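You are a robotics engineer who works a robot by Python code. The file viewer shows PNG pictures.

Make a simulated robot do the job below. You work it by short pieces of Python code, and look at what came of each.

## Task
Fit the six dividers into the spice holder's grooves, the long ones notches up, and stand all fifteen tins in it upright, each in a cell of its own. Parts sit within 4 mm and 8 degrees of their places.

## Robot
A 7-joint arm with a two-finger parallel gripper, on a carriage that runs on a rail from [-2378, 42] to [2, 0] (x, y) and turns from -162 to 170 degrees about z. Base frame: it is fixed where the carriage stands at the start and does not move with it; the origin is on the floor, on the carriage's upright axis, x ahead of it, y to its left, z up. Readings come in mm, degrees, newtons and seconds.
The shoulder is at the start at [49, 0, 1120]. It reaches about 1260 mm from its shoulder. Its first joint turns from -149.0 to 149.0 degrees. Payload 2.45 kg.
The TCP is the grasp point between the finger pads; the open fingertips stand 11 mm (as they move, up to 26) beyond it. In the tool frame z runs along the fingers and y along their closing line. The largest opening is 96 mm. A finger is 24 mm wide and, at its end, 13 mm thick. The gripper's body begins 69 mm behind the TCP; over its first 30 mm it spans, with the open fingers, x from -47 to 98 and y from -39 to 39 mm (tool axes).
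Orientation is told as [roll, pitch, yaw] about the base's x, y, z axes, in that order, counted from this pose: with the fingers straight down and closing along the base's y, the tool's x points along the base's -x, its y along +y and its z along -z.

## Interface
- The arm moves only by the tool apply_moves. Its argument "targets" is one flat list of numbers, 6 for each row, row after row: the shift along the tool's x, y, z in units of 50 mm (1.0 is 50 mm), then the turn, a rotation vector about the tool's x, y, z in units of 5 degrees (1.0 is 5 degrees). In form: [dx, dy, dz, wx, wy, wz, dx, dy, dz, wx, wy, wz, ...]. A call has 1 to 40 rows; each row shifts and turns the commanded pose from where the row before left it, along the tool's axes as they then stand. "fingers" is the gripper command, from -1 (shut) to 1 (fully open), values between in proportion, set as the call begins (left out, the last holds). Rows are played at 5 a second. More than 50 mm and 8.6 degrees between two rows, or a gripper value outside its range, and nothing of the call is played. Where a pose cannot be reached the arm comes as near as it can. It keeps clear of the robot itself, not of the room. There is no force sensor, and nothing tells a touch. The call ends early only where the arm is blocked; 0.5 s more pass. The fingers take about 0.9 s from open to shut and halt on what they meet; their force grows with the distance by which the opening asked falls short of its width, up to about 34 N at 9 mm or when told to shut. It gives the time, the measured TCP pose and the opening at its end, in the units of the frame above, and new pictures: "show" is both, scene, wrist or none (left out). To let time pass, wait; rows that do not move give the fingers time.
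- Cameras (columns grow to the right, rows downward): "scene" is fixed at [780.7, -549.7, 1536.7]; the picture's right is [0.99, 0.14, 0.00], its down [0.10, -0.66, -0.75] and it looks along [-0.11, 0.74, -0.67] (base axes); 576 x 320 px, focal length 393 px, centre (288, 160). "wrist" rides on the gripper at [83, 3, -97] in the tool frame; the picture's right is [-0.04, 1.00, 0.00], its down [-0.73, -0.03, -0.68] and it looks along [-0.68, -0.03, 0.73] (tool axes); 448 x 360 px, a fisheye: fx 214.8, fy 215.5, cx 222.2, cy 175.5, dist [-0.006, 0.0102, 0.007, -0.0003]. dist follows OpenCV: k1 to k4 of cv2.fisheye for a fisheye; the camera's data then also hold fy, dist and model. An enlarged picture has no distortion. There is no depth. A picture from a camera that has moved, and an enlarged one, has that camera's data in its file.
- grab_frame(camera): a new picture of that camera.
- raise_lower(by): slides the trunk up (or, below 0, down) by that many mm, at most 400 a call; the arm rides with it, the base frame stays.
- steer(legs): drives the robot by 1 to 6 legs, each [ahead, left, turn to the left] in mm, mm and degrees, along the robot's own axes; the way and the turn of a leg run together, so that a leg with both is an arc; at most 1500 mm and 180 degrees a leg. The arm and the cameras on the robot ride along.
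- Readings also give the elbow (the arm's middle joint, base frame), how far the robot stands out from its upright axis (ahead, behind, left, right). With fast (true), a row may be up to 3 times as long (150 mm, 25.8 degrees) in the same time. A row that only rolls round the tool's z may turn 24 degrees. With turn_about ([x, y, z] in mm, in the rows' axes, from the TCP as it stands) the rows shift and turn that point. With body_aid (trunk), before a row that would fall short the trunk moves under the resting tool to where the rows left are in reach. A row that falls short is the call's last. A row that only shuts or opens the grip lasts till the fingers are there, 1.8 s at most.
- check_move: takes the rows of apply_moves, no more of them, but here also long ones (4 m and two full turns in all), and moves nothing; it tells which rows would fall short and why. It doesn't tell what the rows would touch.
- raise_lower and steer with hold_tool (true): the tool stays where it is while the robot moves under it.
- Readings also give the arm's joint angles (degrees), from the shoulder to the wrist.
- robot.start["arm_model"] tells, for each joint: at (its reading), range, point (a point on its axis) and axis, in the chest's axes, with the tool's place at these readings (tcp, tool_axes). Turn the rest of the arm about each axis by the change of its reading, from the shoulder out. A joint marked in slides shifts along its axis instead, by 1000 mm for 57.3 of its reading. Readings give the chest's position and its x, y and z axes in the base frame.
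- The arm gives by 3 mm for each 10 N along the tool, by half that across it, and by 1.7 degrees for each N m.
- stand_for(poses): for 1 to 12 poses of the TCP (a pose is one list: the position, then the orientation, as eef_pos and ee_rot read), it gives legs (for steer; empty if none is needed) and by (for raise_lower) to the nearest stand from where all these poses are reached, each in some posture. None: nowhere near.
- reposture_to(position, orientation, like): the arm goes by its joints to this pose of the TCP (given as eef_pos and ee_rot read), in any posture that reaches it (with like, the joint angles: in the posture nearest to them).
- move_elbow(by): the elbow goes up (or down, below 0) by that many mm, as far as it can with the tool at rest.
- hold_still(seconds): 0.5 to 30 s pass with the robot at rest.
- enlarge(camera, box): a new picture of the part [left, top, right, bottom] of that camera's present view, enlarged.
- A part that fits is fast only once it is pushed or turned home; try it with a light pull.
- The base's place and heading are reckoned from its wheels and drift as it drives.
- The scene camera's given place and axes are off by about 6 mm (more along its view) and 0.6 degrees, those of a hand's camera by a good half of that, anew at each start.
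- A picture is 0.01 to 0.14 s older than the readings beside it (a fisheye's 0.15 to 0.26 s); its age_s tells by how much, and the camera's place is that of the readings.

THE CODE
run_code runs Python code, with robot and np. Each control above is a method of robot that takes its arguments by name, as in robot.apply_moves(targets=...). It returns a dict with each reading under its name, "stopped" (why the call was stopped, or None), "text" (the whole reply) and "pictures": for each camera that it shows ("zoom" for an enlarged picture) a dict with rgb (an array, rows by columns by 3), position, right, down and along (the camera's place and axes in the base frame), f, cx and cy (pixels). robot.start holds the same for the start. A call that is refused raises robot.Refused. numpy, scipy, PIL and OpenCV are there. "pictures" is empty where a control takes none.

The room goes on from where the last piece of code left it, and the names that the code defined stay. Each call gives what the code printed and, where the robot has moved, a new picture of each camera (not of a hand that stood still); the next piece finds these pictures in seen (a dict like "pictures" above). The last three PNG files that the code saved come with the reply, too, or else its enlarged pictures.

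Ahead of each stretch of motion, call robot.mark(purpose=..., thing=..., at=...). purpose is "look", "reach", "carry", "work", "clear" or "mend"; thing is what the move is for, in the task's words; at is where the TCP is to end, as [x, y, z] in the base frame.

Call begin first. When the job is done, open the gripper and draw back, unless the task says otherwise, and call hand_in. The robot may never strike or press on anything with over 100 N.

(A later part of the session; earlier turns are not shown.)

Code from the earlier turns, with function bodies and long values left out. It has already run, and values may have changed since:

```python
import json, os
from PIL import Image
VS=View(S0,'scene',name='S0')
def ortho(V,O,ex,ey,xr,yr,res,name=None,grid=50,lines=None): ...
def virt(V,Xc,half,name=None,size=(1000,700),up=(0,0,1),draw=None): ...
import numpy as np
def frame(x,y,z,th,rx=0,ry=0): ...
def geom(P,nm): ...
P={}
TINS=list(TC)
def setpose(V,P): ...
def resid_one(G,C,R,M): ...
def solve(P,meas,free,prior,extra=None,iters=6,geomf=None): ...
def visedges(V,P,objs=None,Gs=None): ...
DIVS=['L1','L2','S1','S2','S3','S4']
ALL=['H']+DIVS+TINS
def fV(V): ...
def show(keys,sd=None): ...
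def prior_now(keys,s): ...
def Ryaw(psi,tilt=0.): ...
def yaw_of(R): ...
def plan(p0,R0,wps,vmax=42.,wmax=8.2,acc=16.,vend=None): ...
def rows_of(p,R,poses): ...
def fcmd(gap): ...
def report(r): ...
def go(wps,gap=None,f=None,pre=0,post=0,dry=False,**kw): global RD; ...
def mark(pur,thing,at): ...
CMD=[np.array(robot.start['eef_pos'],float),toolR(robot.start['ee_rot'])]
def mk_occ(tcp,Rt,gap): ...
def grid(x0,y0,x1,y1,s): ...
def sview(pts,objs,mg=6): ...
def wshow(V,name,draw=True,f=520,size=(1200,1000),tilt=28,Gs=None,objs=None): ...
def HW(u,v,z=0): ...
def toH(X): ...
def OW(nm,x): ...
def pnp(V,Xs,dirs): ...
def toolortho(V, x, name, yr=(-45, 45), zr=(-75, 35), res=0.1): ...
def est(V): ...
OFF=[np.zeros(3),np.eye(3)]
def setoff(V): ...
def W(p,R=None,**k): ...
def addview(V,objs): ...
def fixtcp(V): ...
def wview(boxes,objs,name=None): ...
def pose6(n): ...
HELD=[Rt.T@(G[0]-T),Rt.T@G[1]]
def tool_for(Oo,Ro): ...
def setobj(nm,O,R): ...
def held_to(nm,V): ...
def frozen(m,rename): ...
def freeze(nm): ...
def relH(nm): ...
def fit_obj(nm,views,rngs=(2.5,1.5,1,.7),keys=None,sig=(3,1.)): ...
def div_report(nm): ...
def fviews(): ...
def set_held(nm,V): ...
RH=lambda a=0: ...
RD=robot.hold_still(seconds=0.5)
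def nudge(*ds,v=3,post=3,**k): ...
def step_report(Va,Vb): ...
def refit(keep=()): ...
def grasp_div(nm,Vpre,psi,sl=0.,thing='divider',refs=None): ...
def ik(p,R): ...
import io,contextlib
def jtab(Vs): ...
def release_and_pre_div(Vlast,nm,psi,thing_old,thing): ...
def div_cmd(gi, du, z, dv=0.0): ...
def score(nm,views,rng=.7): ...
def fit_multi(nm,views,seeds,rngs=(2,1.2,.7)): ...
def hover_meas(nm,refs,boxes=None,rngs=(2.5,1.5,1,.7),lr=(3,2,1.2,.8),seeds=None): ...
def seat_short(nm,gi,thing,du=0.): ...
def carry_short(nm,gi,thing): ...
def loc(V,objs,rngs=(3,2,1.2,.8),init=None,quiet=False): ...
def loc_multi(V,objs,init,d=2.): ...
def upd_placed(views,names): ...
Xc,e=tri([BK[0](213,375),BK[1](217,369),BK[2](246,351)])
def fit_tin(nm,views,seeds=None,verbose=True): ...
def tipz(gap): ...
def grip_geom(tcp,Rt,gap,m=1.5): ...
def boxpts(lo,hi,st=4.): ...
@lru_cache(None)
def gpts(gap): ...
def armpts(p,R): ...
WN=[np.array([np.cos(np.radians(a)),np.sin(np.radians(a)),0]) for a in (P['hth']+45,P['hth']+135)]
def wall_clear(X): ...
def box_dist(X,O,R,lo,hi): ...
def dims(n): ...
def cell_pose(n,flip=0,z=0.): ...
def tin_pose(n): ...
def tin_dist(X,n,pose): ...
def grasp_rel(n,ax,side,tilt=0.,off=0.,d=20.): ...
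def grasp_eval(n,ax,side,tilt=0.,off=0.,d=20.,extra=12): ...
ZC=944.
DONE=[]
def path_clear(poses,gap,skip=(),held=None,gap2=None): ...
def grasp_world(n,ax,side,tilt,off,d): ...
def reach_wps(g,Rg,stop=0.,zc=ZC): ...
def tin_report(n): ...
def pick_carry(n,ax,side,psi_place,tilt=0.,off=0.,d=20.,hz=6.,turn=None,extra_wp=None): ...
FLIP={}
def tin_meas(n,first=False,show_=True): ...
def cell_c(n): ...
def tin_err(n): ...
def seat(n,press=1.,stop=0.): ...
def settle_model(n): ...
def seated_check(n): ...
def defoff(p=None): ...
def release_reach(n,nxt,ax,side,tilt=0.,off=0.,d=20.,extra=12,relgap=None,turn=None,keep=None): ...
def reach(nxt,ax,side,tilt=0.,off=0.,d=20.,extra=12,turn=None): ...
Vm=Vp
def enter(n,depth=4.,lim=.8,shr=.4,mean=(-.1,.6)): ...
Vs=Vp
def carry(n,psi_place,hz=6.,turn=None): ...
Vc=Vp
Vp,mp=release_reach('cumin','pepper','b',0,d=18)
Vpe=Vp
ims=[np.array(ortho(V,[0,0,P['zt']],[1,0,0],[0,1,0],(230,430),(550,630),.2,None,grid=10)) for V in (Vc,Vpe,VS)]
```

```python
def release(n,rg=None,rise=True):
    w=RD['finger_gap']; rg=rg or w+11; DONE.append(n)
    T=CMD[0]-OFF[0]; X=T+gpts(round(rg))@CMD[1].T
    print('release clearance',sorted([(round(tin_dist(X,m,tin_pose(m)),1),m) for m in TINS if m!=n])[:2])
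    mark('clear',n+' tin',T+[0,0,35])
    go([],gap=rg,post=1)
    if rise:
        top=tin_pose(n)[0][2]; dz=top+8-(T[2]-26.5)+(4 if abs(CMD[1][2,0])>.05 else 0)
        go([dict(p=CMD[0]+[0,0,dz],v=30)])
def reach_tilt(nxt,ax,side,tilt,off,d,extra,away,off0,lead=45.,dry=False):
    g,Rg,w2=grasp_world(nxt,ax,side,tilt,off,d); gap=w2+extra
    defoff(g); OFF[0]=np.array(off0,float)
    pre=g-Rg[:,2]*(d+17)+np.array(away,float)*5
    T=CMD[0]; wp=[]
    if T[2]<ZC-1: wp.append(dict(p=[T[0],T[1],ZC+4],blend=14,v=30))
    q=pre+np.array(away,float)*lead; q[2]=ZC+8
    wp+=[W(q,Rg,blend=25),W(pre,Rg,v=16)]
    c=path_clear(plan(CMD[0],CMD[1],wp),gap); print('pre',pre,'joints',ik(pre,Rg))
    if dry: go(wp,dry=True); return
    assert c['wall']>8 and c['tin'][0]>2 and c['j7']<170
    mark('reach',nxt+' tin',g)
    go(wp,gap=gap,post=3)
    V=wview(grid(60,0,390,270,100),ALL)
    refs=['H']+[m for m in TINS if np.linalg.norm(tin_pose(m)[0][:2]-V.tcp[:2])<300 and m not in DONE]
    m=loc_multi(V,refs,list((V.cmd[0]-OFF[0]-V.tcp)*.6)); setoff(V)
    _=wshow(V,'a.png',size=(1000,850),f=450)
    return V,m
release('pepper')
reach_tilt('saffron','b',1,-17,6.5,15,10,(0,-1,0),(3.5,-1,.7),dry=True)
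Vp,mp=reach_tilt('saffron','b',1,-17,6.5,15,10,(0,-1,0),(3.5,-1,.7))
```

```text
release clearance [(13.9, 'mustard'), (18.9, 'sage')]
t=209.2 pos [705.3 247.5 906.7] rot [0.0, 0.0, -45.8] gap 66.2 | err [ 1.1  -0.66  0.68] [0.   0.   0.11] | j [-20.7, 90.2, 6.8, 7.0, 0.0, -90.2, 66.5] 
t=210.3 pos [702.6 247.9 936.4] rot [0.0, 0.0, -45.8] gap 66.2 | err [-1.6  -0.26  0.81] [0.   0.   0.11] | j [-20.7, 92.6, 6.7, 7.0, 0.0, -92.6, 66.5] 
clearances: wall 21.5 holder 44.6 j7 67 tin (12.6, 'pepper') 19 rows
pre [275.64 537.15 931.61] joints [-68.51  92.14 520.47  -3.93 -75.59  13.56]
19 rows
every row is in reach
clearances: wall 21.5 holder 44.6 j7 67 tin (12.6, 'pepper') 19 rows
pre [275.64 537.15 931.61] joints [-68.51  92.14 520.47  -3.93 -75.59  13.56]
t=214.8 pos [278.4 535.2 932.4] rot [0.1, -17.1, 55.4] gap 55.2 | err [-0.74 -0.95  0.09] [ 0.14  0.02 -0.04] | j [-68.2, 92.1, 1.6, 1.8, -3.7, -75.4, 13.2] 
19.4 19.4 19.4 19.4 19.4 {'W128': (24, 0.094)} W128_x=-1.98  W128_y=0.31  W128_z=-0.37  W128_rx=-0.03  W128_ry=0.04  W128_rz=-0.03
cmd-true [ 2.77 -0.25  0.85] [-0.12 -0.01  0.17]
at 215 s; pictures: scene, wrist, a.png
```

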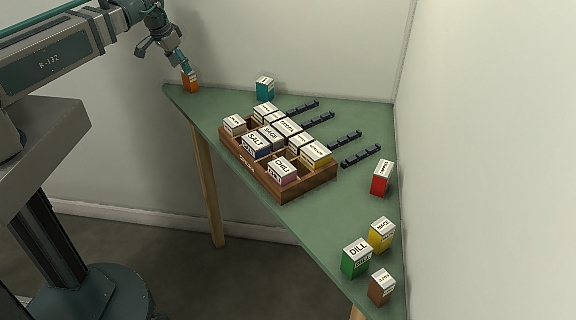

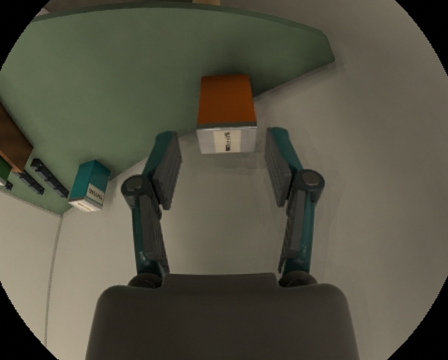

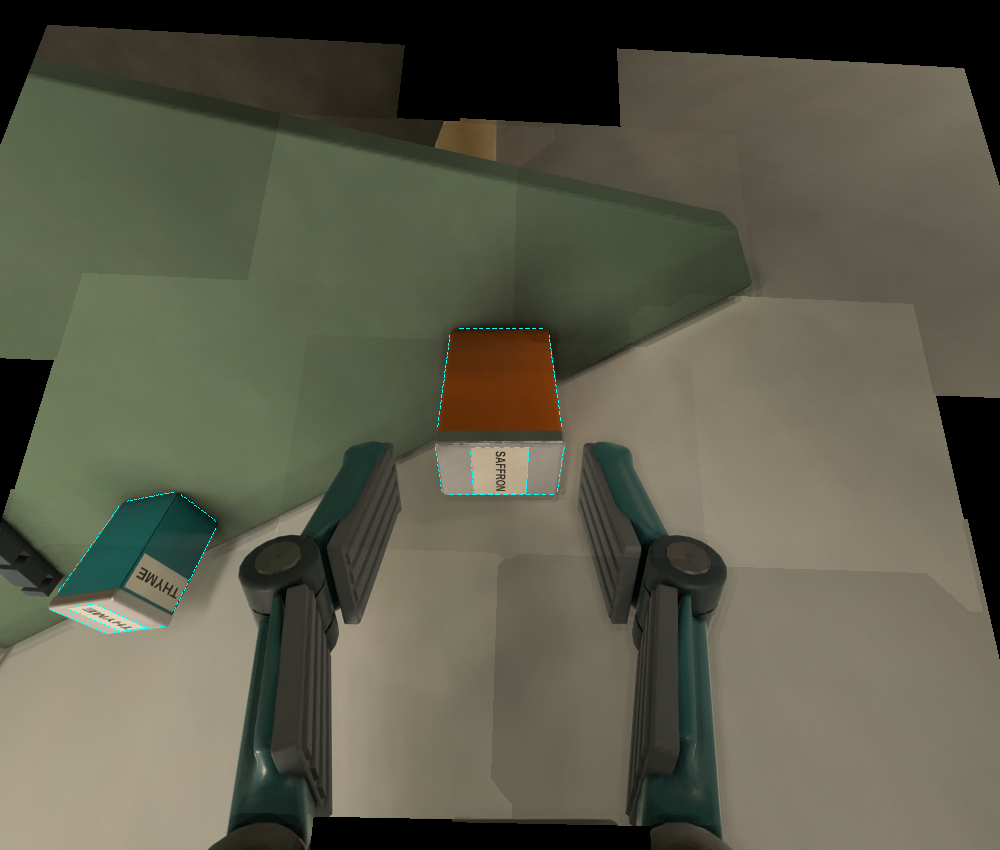

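```python
def pick_tilt(n,ax,side,tilt,off,d):
    g,Rg,w=grasp_world(n,ax,side,tilt,off,d)
    wp=[W(g-Rg[:,2]*(d+7),Rg,blend=4,v=8),W(g,Rg,v=10)]
    c=path_clear(plan(CMD[0],CMD[1],wp),RD['finger_gap'])
    assert c['wall']>6 and c['tin'][0]>2.5
    mark('reach',n+' tin',g)
    go(wp); go([],f=-1,post=1)
    assert w-4.5<RD['finger_gap']<w+2, RD['finger_gap']
    O,Rn=tin_pose(n); HELD[0]=Rg.T@(O-g); HELD[0][1]=.4; HELD[1]=Rg.T@Rn
    freeze(n)
def carry_away(n,psi_place,away,hz=6.,lead=40.,dry=False):
    T=CMD[0].copy(); away=np.array(away,float)
    for flip in (0,1):
        hov,Rh=tool_for(*cell_pose(n,flip,P['hdep']+hz))
        if abs((yaw_of(Rh)-psi_place+180)%360-180)<20: break
    else: raise RuntimeError('no flip')
    FLIP[n]=flip; o0=OFF[0].copy(); defoff(hov); OFF[0]=np.array([.5,.3,0])
    zc=hov[2]-hz+32.2+13
    wp=[dict(p=T+[0,0,14]+away*1,blend=6,v=16),dict(p=np.array([T[0],T[1],zc])+away*lead,blend=25,v=35),W([hov[0],hov[1],zc],Rh,blend=12),W(hov,Rh,v=16)]
    c=path_clear(plan(CMD[0],CMD[1],wp),RD['finger_gap'],held=n)
    if dry: return
    assert c['wall']>3 and c['tin'][0]>3 and c['j7']<170
    mark('carry',n+' tin',hov)
    go(wp,post=3)
    return tin_meas(n,first=True)
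pick_tilt('saffron','b',1,-17,6.5,15)
Vg=wview(grid(120,40,330,230,100),ALL); loc(Vg,['saffron','thyme'],init=[P[k] for k in fV(Vp)][:3]+[0,0,0],rngs=(2.5,1.5,1,.8))
_=wshow(Vg,'a.png',size=(900,750),f=520)
carry_away('saffron',-46,(0,-1,0),dry=True)
```

```text
clearances: wall 8.8 holder 255.7 j7 14 tin (4.9, 'saffron') 5 rows
t=216.3 pos [283.6 547.7 900.6] rot [0.1, -17.1, 55.4] gap 55.2 | err [-0.13 -1.9  -1.26] [ 0.26  0.04 -0.11] | j [-68.1, 88.7, 2.0, 2.3, -3.8, -72.1, 13.4] 
t=217.4 pos [283.7 547.7 900.6] rot [-0.1, -16.8, 55.4] gap 44.9 | err [-0.03 -1.9  -1.26] [-0.1   0.05 -0.17] | j [-68.2, 88.8, 2.1, 2.3, -3.9, -72.4, 13.4] 
{'W129': (10, 0.065)} W129_x=-2.07  W129_y=1.11  W129_z=-0.22  W129_rx=-0.05  W129_ry=0.01  W129_rz=0.01
clearances: wall 10.7 holder 59.5 j7 81 tin (7.2, 'ginger') 20 rows
at 217 s; pictures: scene, wrist, a.png
```

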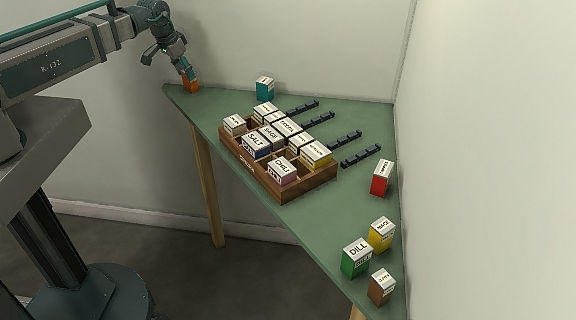

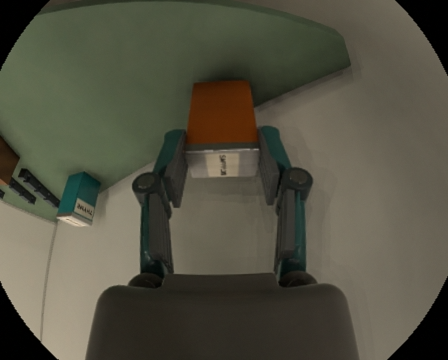

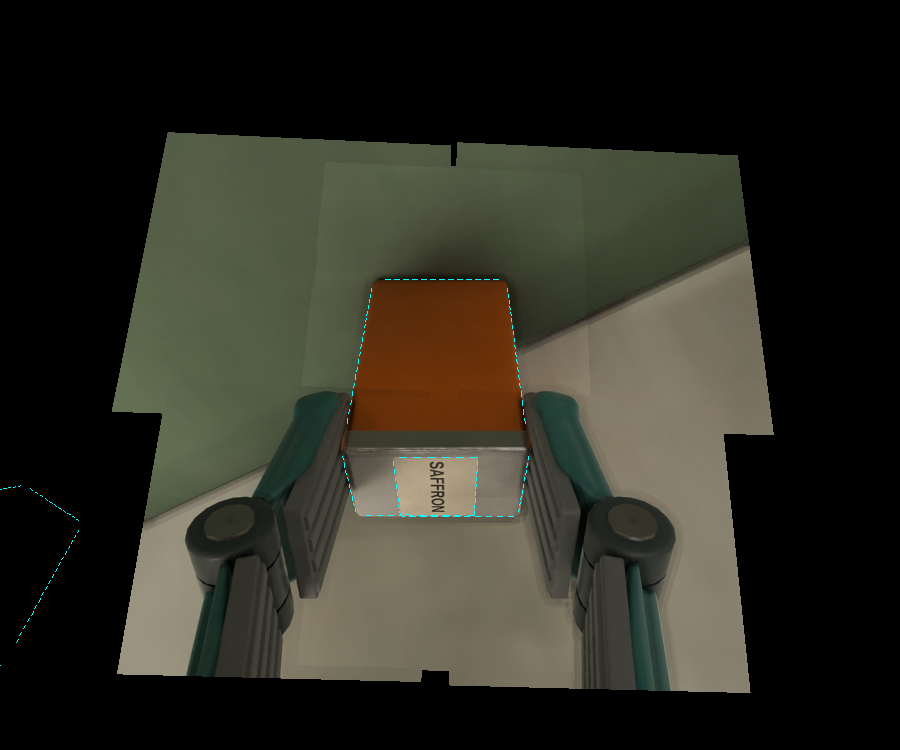

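```python
T,Rt=est(Vg); G=geom(P,'saffron'); HELD[0]=Rt.T@(G[0]-T); HELD[1]=Rt.T@G[1]; print(HELD[0])
HELD[0][1]=.4; HELD[1]=Ryaw(180,-17).T
print((Rt.T@G[1]).round(3),HELD[1].round(3))
# update the placed tins as landmarks
def tin_meas(n,first=False,show_=True):
    V=wview(grid(70,0,380,270,100),ALL)
    T0=V.cmd[0]-OFF[0]; init=list((T0-V.tcp)*.5)+[0,0,0]
    for k,a in zip(fV(V),init): P[k]=a
    held_to(n,V)
    refs=['H']+DIVS+[m for m in TINS if m!=n and (m in LM or m not in DONE) and np.linalg.norm(tin_pose(m)[0][:2]-V.tcp[:2])<280]
    if first: m=loc_multi(V,refs,init)
    else: m=loc(V,refs,init=init,rngs=(2.5,1.5,1,.8))
    held_to(n,V)
    G=geom(P,n); lo,hi=G[3][0]
    Sv=sview([G[0]+G[1]@np.array([a,b,c]) for a in (lo[0],hi[0]) for b in (lo[1],hi[1]) for c in (lo[2]-8,hi[2])],ALL)
    seeds=[{},dict(z=-2),dict(z=2),dict(s=2),dict(s=-2),dict(w=2),dict(w=-2)] if first else [{},dict(z=1.5)]
    fit_multi(n,[V,Sv],seeds); set_held(n,V); setoff(V); tin_report(n)
    if show_:
        a=wshow(V,None,size=(900,800),f=470,tilt=24)[0]; b=virt(Sv,G[0]-[0,0,40],55,None,size=(600,800),draw=visedges(Sv,P,[n,'H']+DIVS))[0]
        Image.fromarray(np.concatenate([np.array(a),np.array(b)],1)).save('a.png')
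    return V,Sv,m
LM=[]
def survey():
    Sv=sview([HW(a*160,b*92,c) for a in(-1,1) for b in (-1,1) for c in (-45,35)],ALL)
    for n in DONE:
        keys=[n+'x',n+'y',n+'th']
        try:
            with contextlib.redirect_stdout(io.StringIO()): fit_obj(n,[Sv],keys=keys,rngs=(1.2,.8,.6),sig=(.7,.5))
            sc=score(n,[Sv]); e,yaw,tl=tin_err(n); print(n,'score %.1f'%sc,'off cell',e[:2],'yaw %.2f'%yaw)
            if sc>4 and n not in LM: LM.append(n)
        except Exception as ex: print(n,'not seen')
    return Sv
Sv=survey()
Vh,Sh,mh=carry_away('saffron',-46,(0,-1,0))
```

```text
[-9.91  0.36 12.26]
[[ 0.96  0.   -0.29]
 [ 0.   -1.   -0.  ]
 [-0.29  0.   -0.96]] [[ 0.96 -0.   -0.29]
 [-0.   -1.    0.  ]
 [-0.29  0.   -0.96]]
chili score 9.3 off cell [-0.53 -0.58] yaw 0.32
cocoa score 9.8 off cell [-0.41 -0.03] yaw 0.27
salt score 10.2 off cell [-0.48  0.63] yaw 0.24
mustard score 10.7 off cell [0.24 1.  ] yaw 0.47
oregano score 8.1 off cell [0.7  0.54] yaw 0.32
sage score 9.4 off cell [-0.51  0.46] yaw 0.04
ginger score 9.5 off cell [ 0.24 -0.08] yaw 0.28
cumin score 6.5 off cell [-1.04  0.1 ] yaw 0.21
pepper score 5.2 off cell [ 1.27 -0.93] yaw 0.24
clearances: wall 11.4 holder 59.1 j7 81 tin (7.1, 'ginger') 20 rows
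t=222.1 pos [536.  275.6 956.4] rot [0.0, -17.0, -45.7] gap 44.9 | err [-1.23 -0.54  0.72] [-0.    0.    0.21] | j [-35.8, 94.6, 2.5, 2.7, -16.8, -91.9, 80.5] 
86.6 62.4 86.6 86.6 62.4 {'W131': (106, 0.096)} W131_x=-2.64  W131_y=1.32  W131_z=-1.16  W131_rx=-0.02  W131_ry=0.03  W131_rz=-0.02
14.2 12.8 12.9 12.9 14.6 12.5 8.5 {'W131': (9, 0.056), 'S132': (8, 0.141)}
saffronx=545.38(0.11)  saffrony=266.85(0.11)  saffronz=55.65(0.09)  saffronth=134.23(0.70)  saffronrx=0.02(0.17)  saffronry=0.40(0.26)
held [-9.74  0.34 12.16] [-0.02 16.58  0.08]
cmd-true [ 1.07  0.31 -0.59] [ 0.01 -0.06 -0.21]
saffron bottom-centre off cell [-0.09 -0.44  6.72] top off [-0.59 -0.42] top z 78.7 yaw 0.24 tilt [-0.4   0.02]
at 222 s; pictures: scene, wrist, a.png
```

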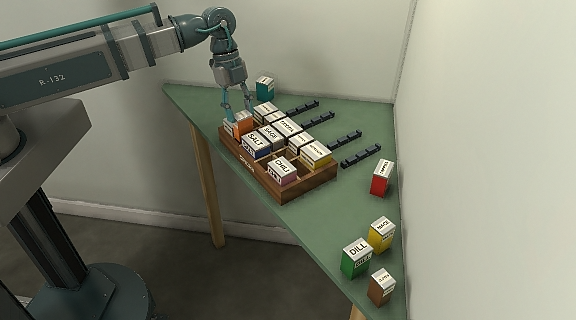

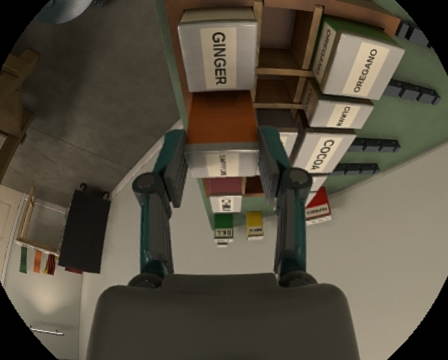

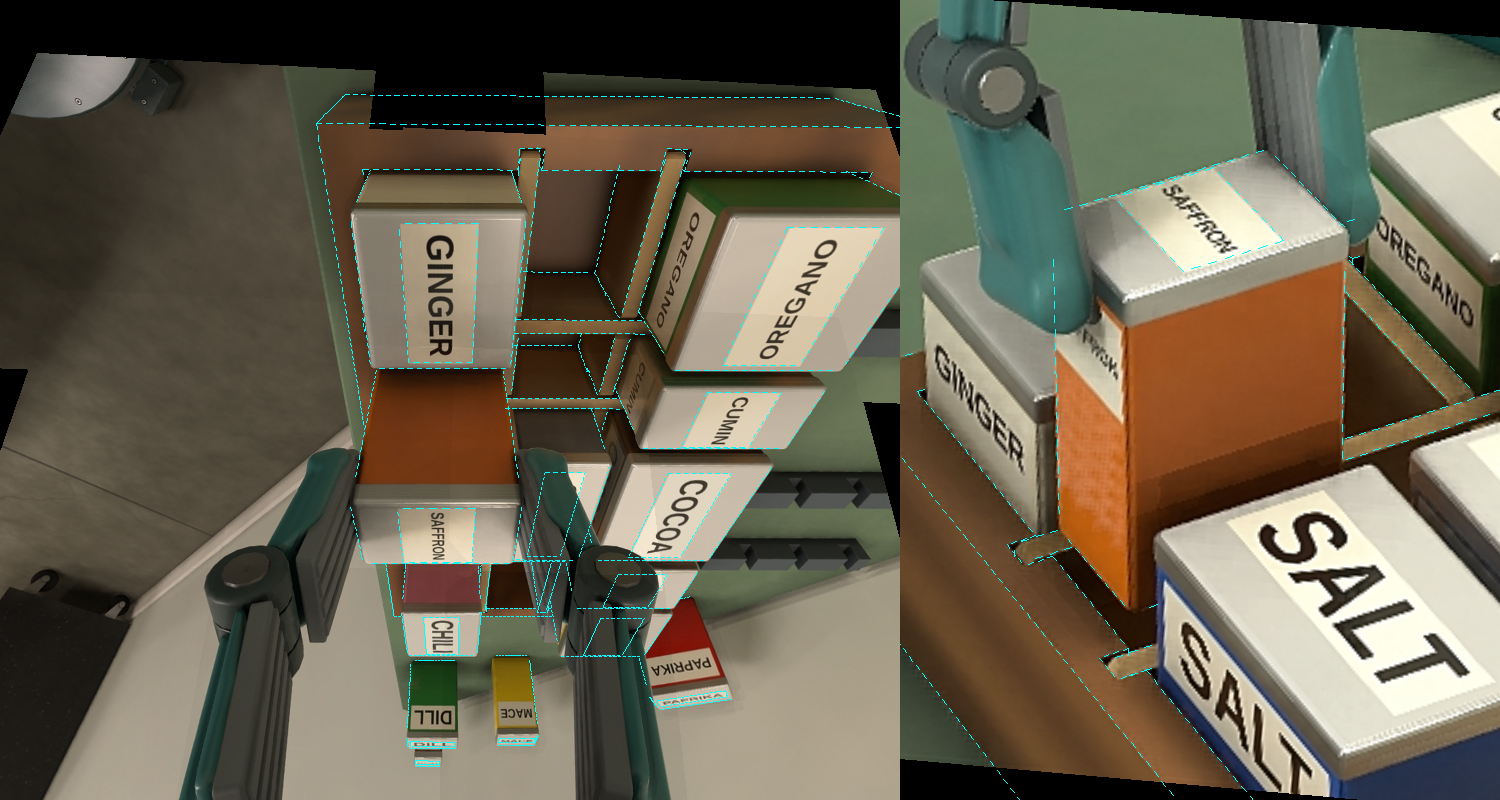

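```python
def seat_clear(n,z=0.):
    p,R=tool_for(*cell_pose(n,FLIP[n],z)); X=p+gpts(round(RD['finger_gap']))@R.T
    O,RR=frame(P['hx'],P['hy'],P['hz'],P['hth'])
    print('at z',z,sorted([(round(tin_dist(X,m,tin_pose(m)),1),m) for m in TINS if m!=n])[:3],'rim',round(box_dist(X,O,RR,(-155,-89,-50),(155,89,0)),1))
seat_clear('saffron'); seat_clear('saffron',3)
Vh,Sh,mh=enter('saffron',mean=(.7,0))
```

```text
at z 0.0 [(0.7, 'ginger'), (16.3, 'salt'), (16.4, 'sage')] rim 13.1
at z 3 [(1.5, 'ginger'), (16.3, 'salt'), (16.4, 'sage')] rim 16.1
t=223.6 pos [536.8 274.3 945.1] rot [0.0, -17.0, -45.7] gap 44.9 | err [-0.66 -1.95  0.14] [-0.    0.    0.21] | j [-35.7, 93.4, 2.4, 2.6, -16.8, -90.7, 80.8] 
{'W133': (105, 0.093)} W133_x=-1.96  W133_y=-0.37  W133_z=-0.54  W133_rx=0.03  W133_ry=0.05  W133_rz=0.00
11.0 8.9 {'W133': (7, 0.065), 'S134': (7, 0.138)}
saffronx=546.15(0.12)  saffrony=266.16(0.11)  saffronz=44.53(0.09)  saffronth=134.55(0.77)  saffronrx=0.06(0.29)  saffronry=0.57(0.31)
held [-9.83  0.4  12.19] [ 0.04 16.39 -0.24]
cmd-true [ 0.65  1.11 -0.2 ] [-0.04 -0.02 -0.23]
saffron bottom-centre off cell [ 1.16 -0.41 -4.4 ] top off [ 0.45 -0.34] top z 67.6 yaw 0.56 tilt [-0.57  0.06]
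at 224 s; pictures: scene, wrist, a.png
```

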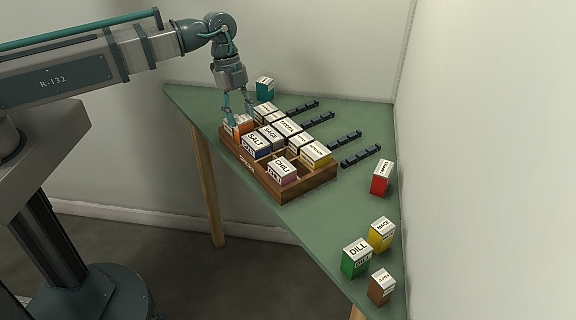

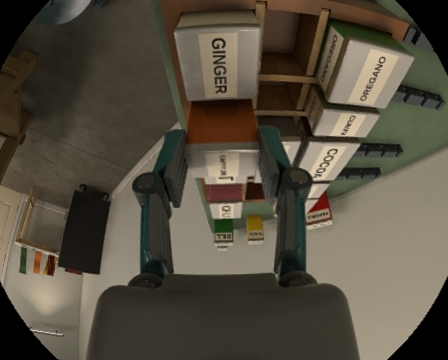

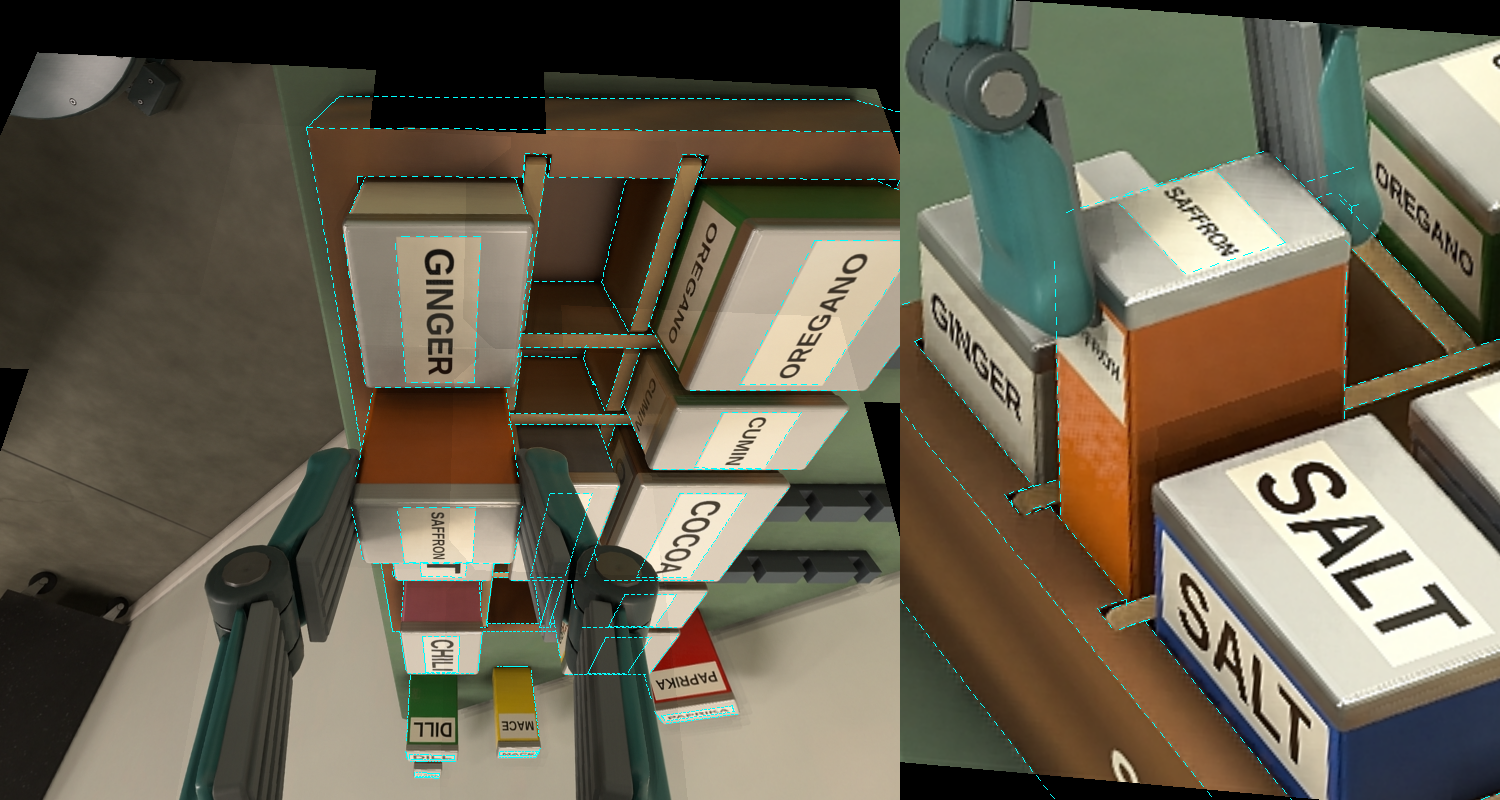

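```python
e,_,_=tin_err('saffron'); dz=-(P['hdep']+e[2])
p=CMD[0]+RH()@np.array([-.2,.3,0]); mark('carry','saffron tin',p+[0,0,dz]-OFF[0])
go([dict(p=p+[0,0,dz+5],v=14),dict(p=p+[0,0,dz],v=6)],post=3)
seated_check('saffron'); os.replace('a.png','b.png')
print(grasp_eval('thyme','b',1,-10,2,17,12)['wall'])
release('saffron',rg=57,rise=False)
Vp,mp=reach_tilt('thyme','b',1,-10,2,17,12,(0,-1,0),(2.3,-.8,.7))
```

```text
t=225.1 pos [537.  276.9 909.9] rot [0.0, -17.0, -45.6] gap 44.9 | err [-0.53  0.29  0.59] [ 0.   -0.    0.31] | j [-35.9, 89.7, 2.4, 2.6, -16.9, -87.3, 82.0] 
{'W135': (101, 0.094)} W135_x=-1.53  W135_y=-1.15  W135_z=-1.00  W135_rx=-0.03  W135_ry=-0.04  W135_rz=-0.04
8.5 8.4 {'W135': (6, 0.103), 'S136': (5, 0.133)}
saffronx=546.10(0.12)  saffrony=267.30(0.12)  saffronz=9.04(0.10)  saffronth=134.48(0.99)  saffronrx=1.36(0.78)  saffronry=0.48(0.33)
held [-9.81  0.33 12.27] [ 1.31 16.5  -0.35]
cmd-true [ 0.73  0.25 -0.44] [ 0.   -0.02 -0.24]
saffron bottom-centre off cell [  0.21  -1.3  -39.87] top off [-0.41  0.41] top z 32.1 yaw 0.50 tilt [-0.49  1.36]
dividers [-87.58, -48.91, 28.62, 77.51] [-27.02, 16.11]
17.656038911614246
release clearance [(5.9, 'ginger'), (17.3, 'sage')]
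t=225.9 pos [537.5 276.7 909.4] rot [0.0, -17.0, -46.0] gap 56.7 | err [-0.03  0.09  0.09] [ 0.    0.   -0.09] | j [-35.9, 89.6, 2.5, 2.7, -16.9, -87.3, 82.3] 
clearances: wall 28.3 holder 16.3 j7 82 tin (5.1, 'saffron') 21 rows
pre [546.56 526.   933.21] joints [-45.24  92.26 689.66   4.36 -83.26 -25.96]
t=230.8 pos [548.8 523.3 931.9] rot [-0.4, -9.9, 71.2] gap 56.7 | err [-0.06 -1.9  -2.01] [-0.22 -0.34  0.  ] | j [-45.1, 92.2, 6.5, 6.7, 4.1, -83.1, -26.1] 
11.4 11.4 11.5 11.4 11.4 {'W137': (14, 0.052)} W137_x=-0.34  W137_y=0.69  W137_z=0.74  W137_rx=-0.03  W137_ry=-0.07  W137_rz=0.04
cmd-true [-0.45 -0.12  1.35] [0.21 0.31 0.11]
at 231 s; pictures: scene, wrist, b.png, a.png
```

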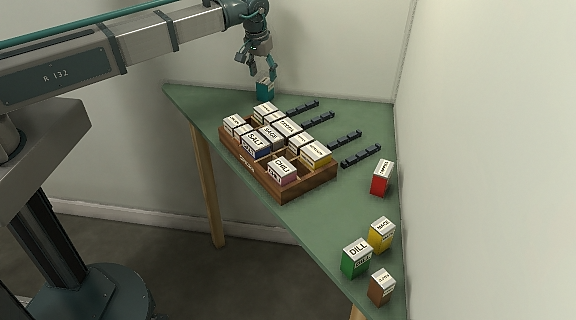

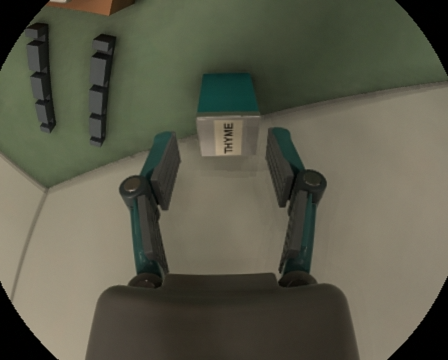

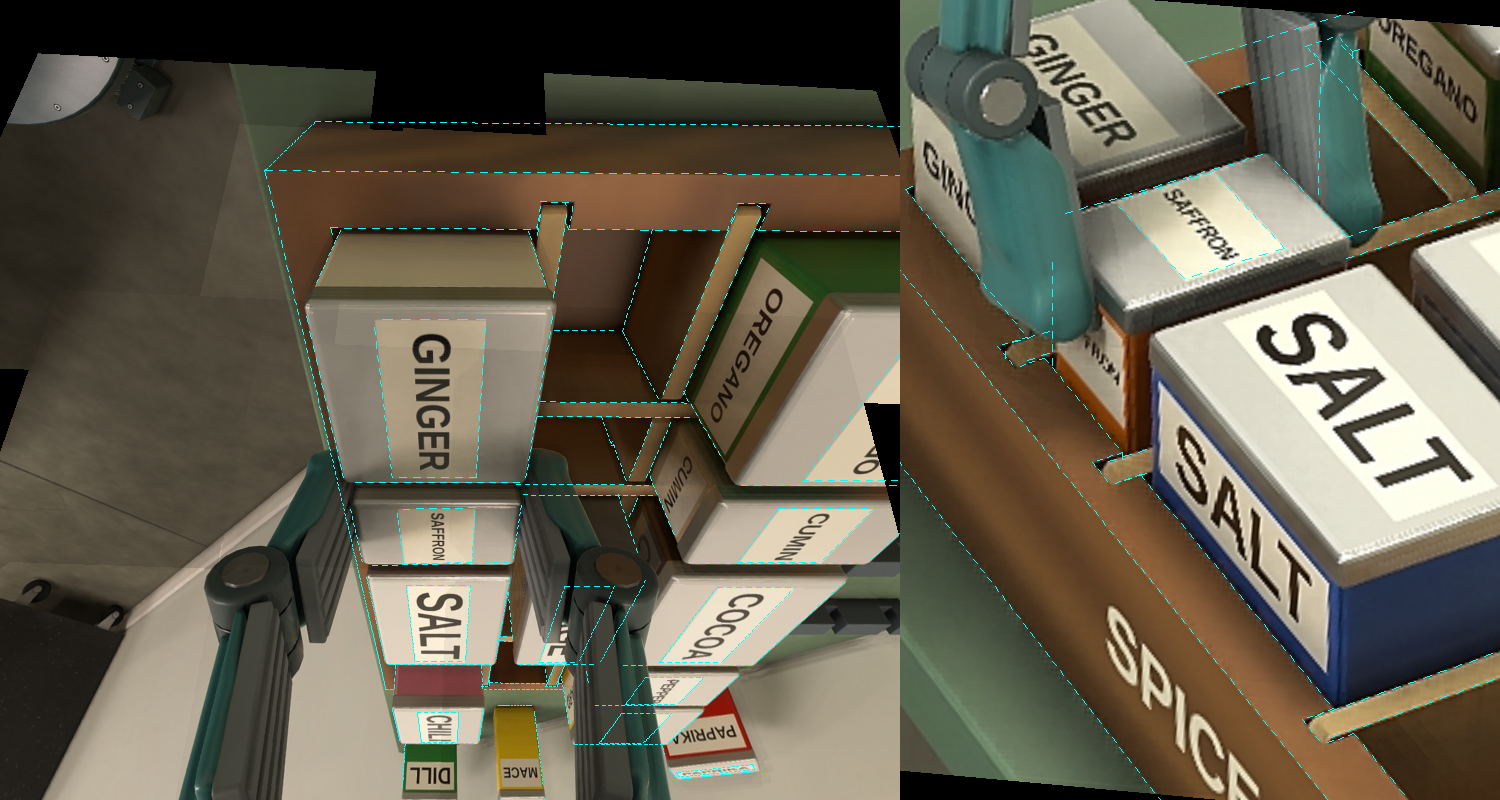

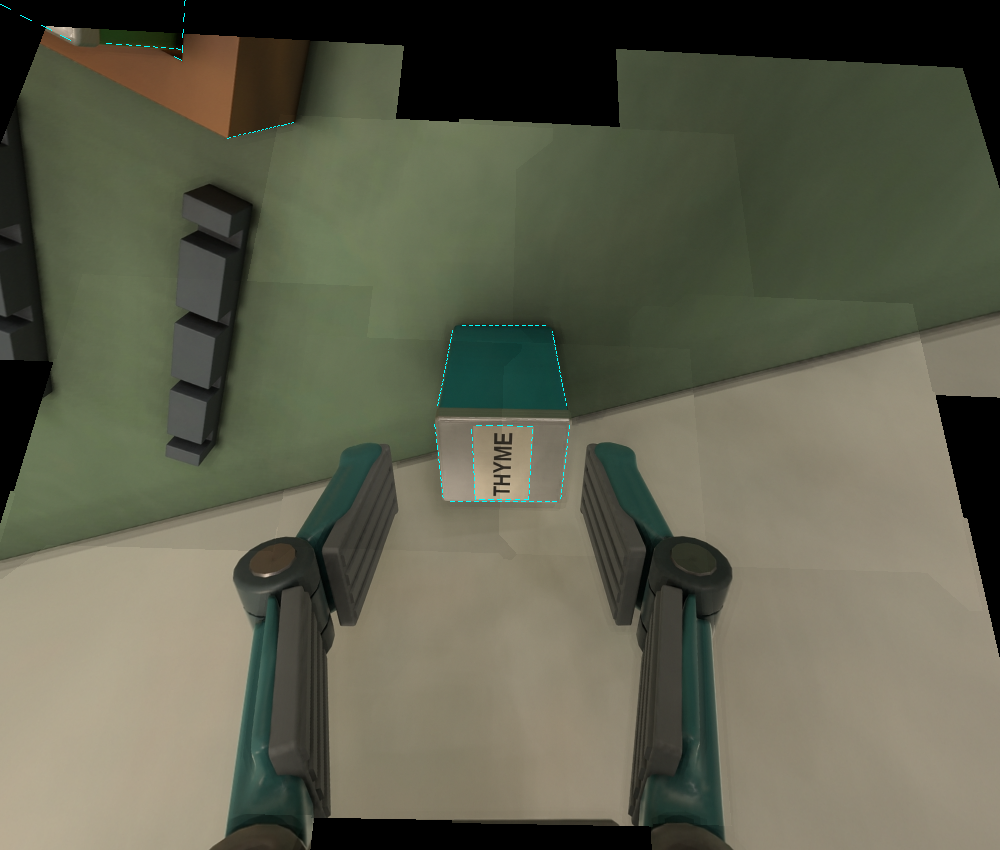

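```python
pick_tilt('thyme','b',1,-10,2,17)
carry_away('thyme',-46,(0,-1,0),dry=True)
Vh,Sh,mh=carry_away('thyme',-46,(0,-1,0)); seat_clear('thyme')
```

```text
clearances: wall 18.0 holder 85.7 j7 26 tin (5.8, 'thyme') 5 rows
t=232.3 pos [549.8 535.2 900.3] rot [0.4, -10.2, 71.0] gap 56.7 | err [ 1.77 -1.27 -0.78] [ 0.11 -0.01 -0.07] | j [-45.6, 89.5, 6.7, 6.9, 4.7, -80.4, -25.8] 
t=233.4 pos [550.2 535.  900.4] rot [0.3, -10.2, 71.0] gap 45.1 | err [ 2.17 -1.47 -0.68] [ 0.08 -0.1  -0.08] | j [-45.6, 89.5, 6.7, 6.9, 4.7, -80.4, -25.9] 
clearances: wall 18.6 holder 58.9 j7 66 tin (7.7, 'salt') 22 rows
clearances: wall 18.6 holder 58.9 j7 66 tin (7.7, 'salt') 22 rows
t=238.5 pos [626.8 184.  954.5] rot [-0.4, -10.1, -45.6] gap 45.1 | err [ 0.74 -0.12 -0.24] [-0.35  0.21  0.24] | j [-21.1, 94.7, 3.7, 3.9, -9.5, -91.0, 66.3] 
53.8 53.8 53.8 53.8 53.8 {'W138': (64, 0.079)} W138_x=-0.90  W138_y=-0.52  W138_z=-0.26  W138_rx=0.01  W138_ry=-0.06  W138_rz=0.03
13.0 11.9 11.9 14.0 12.9 11.3 8.8 {'W138': (9, 0.103), 'S139': (9, 0.039)}
thymex=629.60(0.11)  thymey=180.74(0.10)  thymez=54.86(0.10)  thymeth=133.97(0.54)  thymerx=0.79(0.16)  thymery=1.41(0.22)
held [-3.55  0.43  8.93] [0.49 8.76 0.25]
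cmd-true [ 0.28  0.01 -0.12] [ 0.35 -0.12 -0.17]
thyme bottom-centre off cell [ 0.4  -0.63  5.95] top off [-1.37  0.37] top z 77.9 yaw -0.01 tilt [-1.41  0.79]
at z 0.0 [(12.3, 'sage'), (12.4, 'salt'), (16.8, 'chili')] rim 13.2
at 239 s; pictures: scene, wrist, a.png
```

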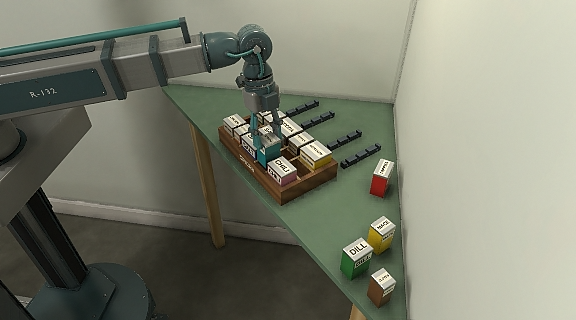

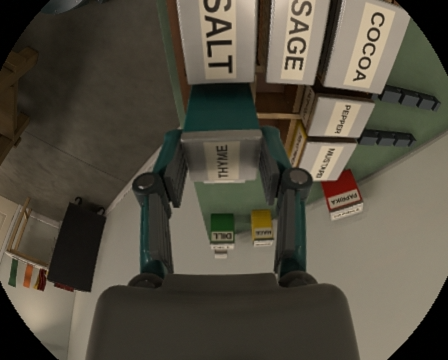

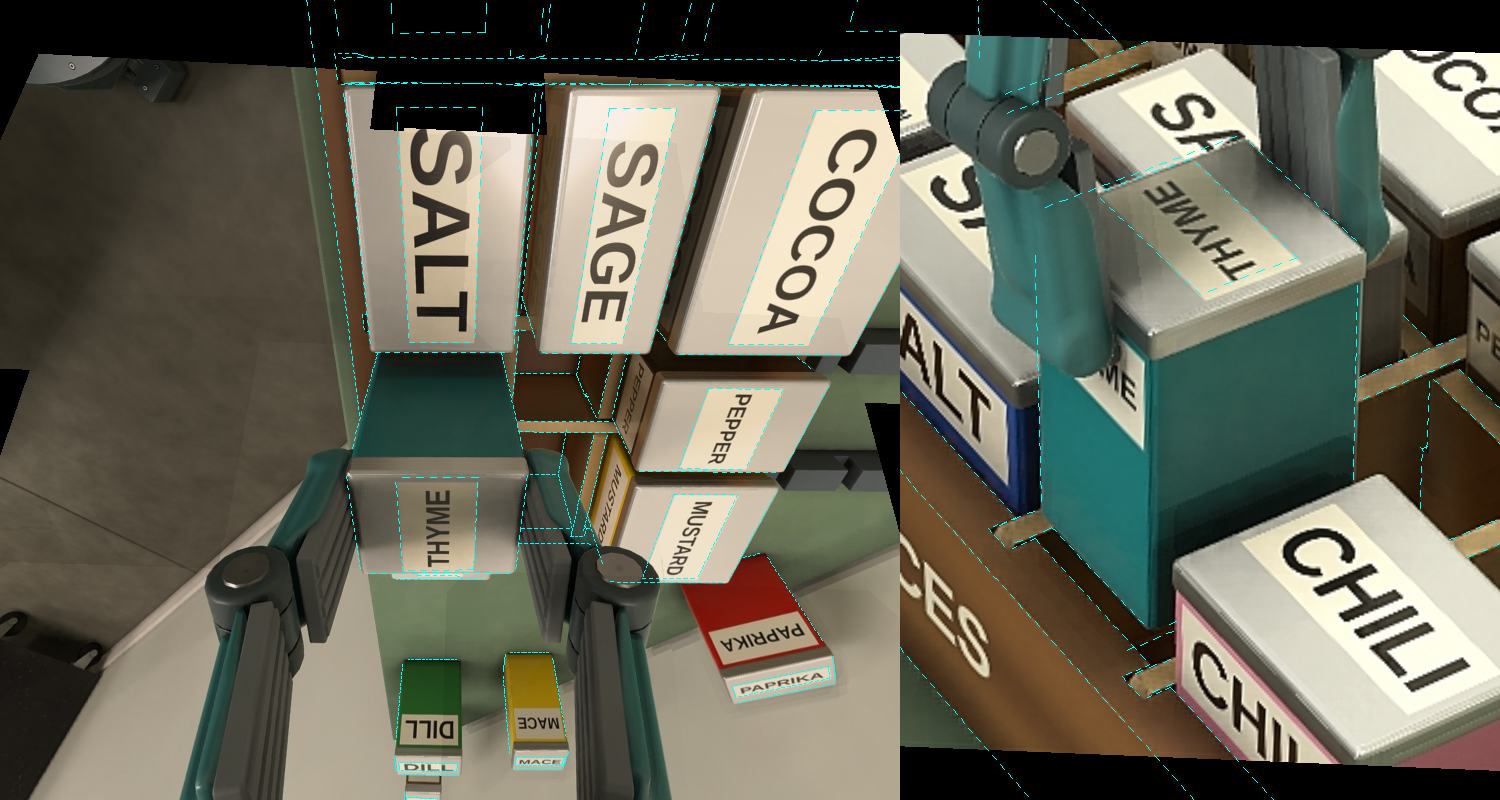

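```python
import inspect
mark('carry','thyme tin',tool_for(*cell_pose('thyme',FLIP['thyme'],0))[0])
Vh,Sh,mh=enter('thyme',mean=(.4,.2)); print(tin_err('thyme'))
```

```text
t=240.0 pos [626.1 182.6 944.3] rot [0.7, -8.9, -45.7] gap 45.1 | err [-0.76 -0.13 -0.71] [-0.29 -0.14  0.3 ] | j [-20.4, 93.7, 3.7, 3.8, -7.9, -89.6, 65.9] 
{'W140': (65, 0.104)} W140_x=-1.75  W140_y=-1.28  W140_z=0.30  W140_rx=0.01  W140_ry=-0.09  W140_rz=0.15
11.8 9.8 {'W140': (8, 0.079), 'S141': (7, 0.168)}
thymex=629.85(0.11)  thymey=179.38(0.10)  thymez=44.10(0.10)  thymeth=133.02(0.58)  thymerx=0.73(0.29)  thymery=1.07(0.26)
held [-3.95  0.5   9.21] [1.46 7.8  1.11]
cmd-true [ 1.15 -0.06  0.58] [ 0.32  0.06 -0.14]
thyme bottom-centre off cell [ 1.11 -1.34 -4.81] top off [-0.22 -0.39] top z 67.2 yaw -0.96 tilt [-1.06  0.75]
(array([ 1.11, -1.34, -4.81]), np.float64(-0.9647095500250771), array([-1.06,  0.75]))
at 240 s; pictures: scene, wrist, a.png
```

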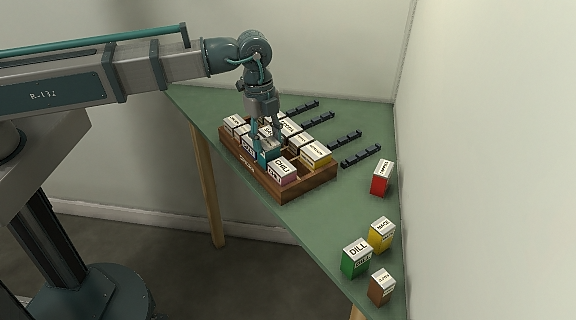

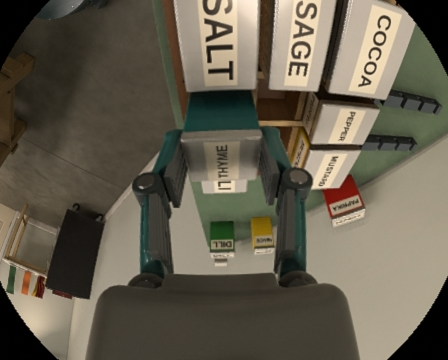

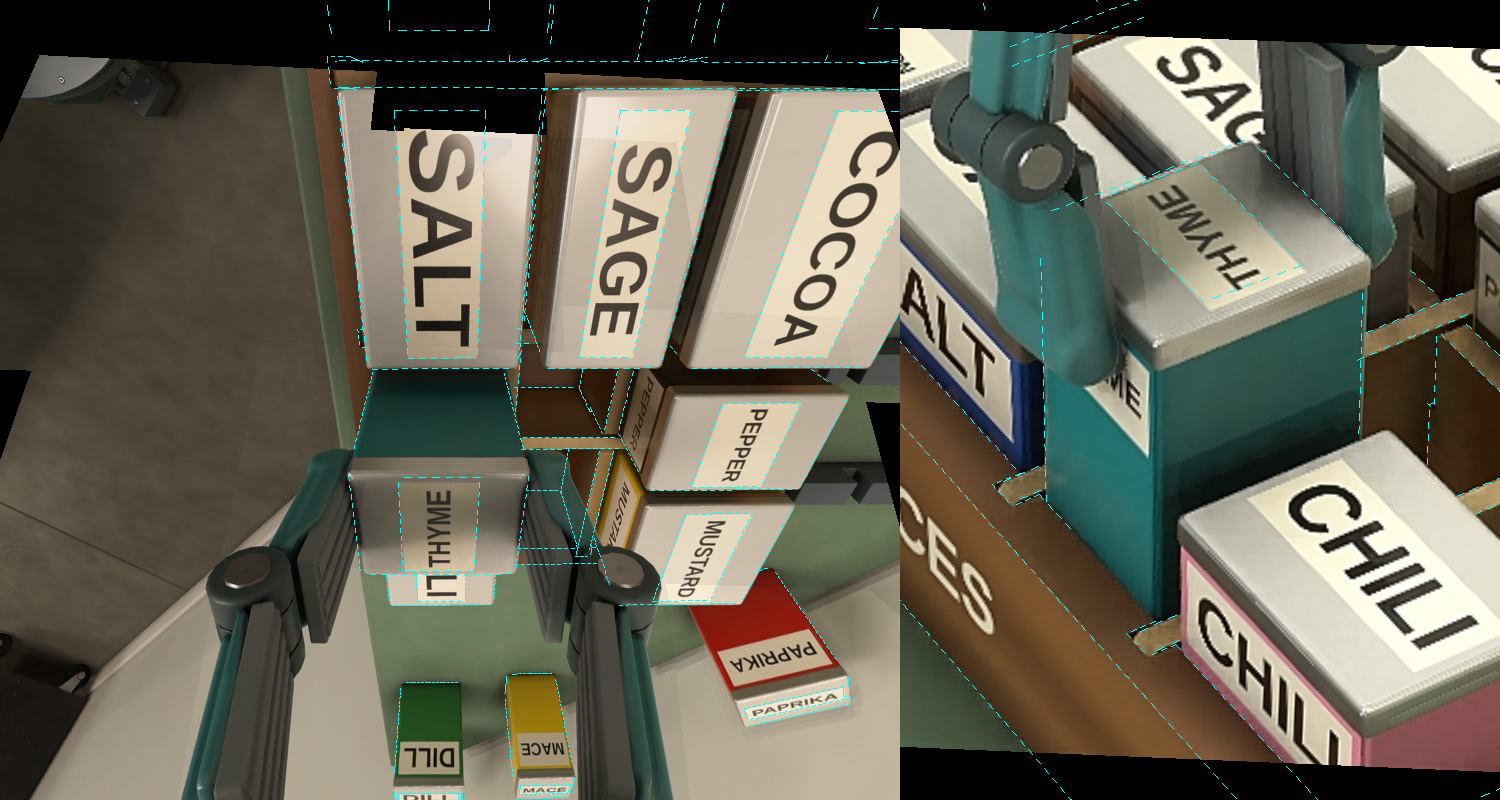

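```python
seat('thyme'); Vs,Ss=seated_check('thyme')
```

```text
t=241.5 pos [626.3 182.5 910.1] rot [0.6, -8.9, -45.7] gap 45.1 | err [-0.78 -0.87  1.33] [-0.36 -0.06  0.28] | j [-20.4, 90.4, 3.6, 3.8, -7.9, -86.3, 66.4] 
{'W142': (52, 0.067)} W142_x=-1.73  W142_y=-1.89  W142_z=1.17  W142_rx=0.04  W142_ry=0.09  W142_rz=0.12
8.6 4.6 {'W142': (6, 0.057), 'S143': (4, 0.129)}
thymex=630.76(0.11)  thymey=178.74(0.11)  thymez=9.40(0.12)  thymeth=133.43(0.97)  thymerx=-0.47(0.78)  thymery=-1.27(0.28)
held [-4.84  0.52  9.4 ] [ 0.17 10.16  0.79]
cmd-true [ 1.1   0.59 -1.  ] [ 0.36  0.05 -0.12]
thyme bottom-centre off cell [ -0.72   0.42 -39.52] top off [ 0.87 -0.18] top z 32.5 yaw -0.56 tilt [ 1.27 -0.48]
dividers [-87.58, -48.91, 28.5, 77.5] [-27.0, 16.17]
at 242 s; pictures: scene, wrist, a.png
```

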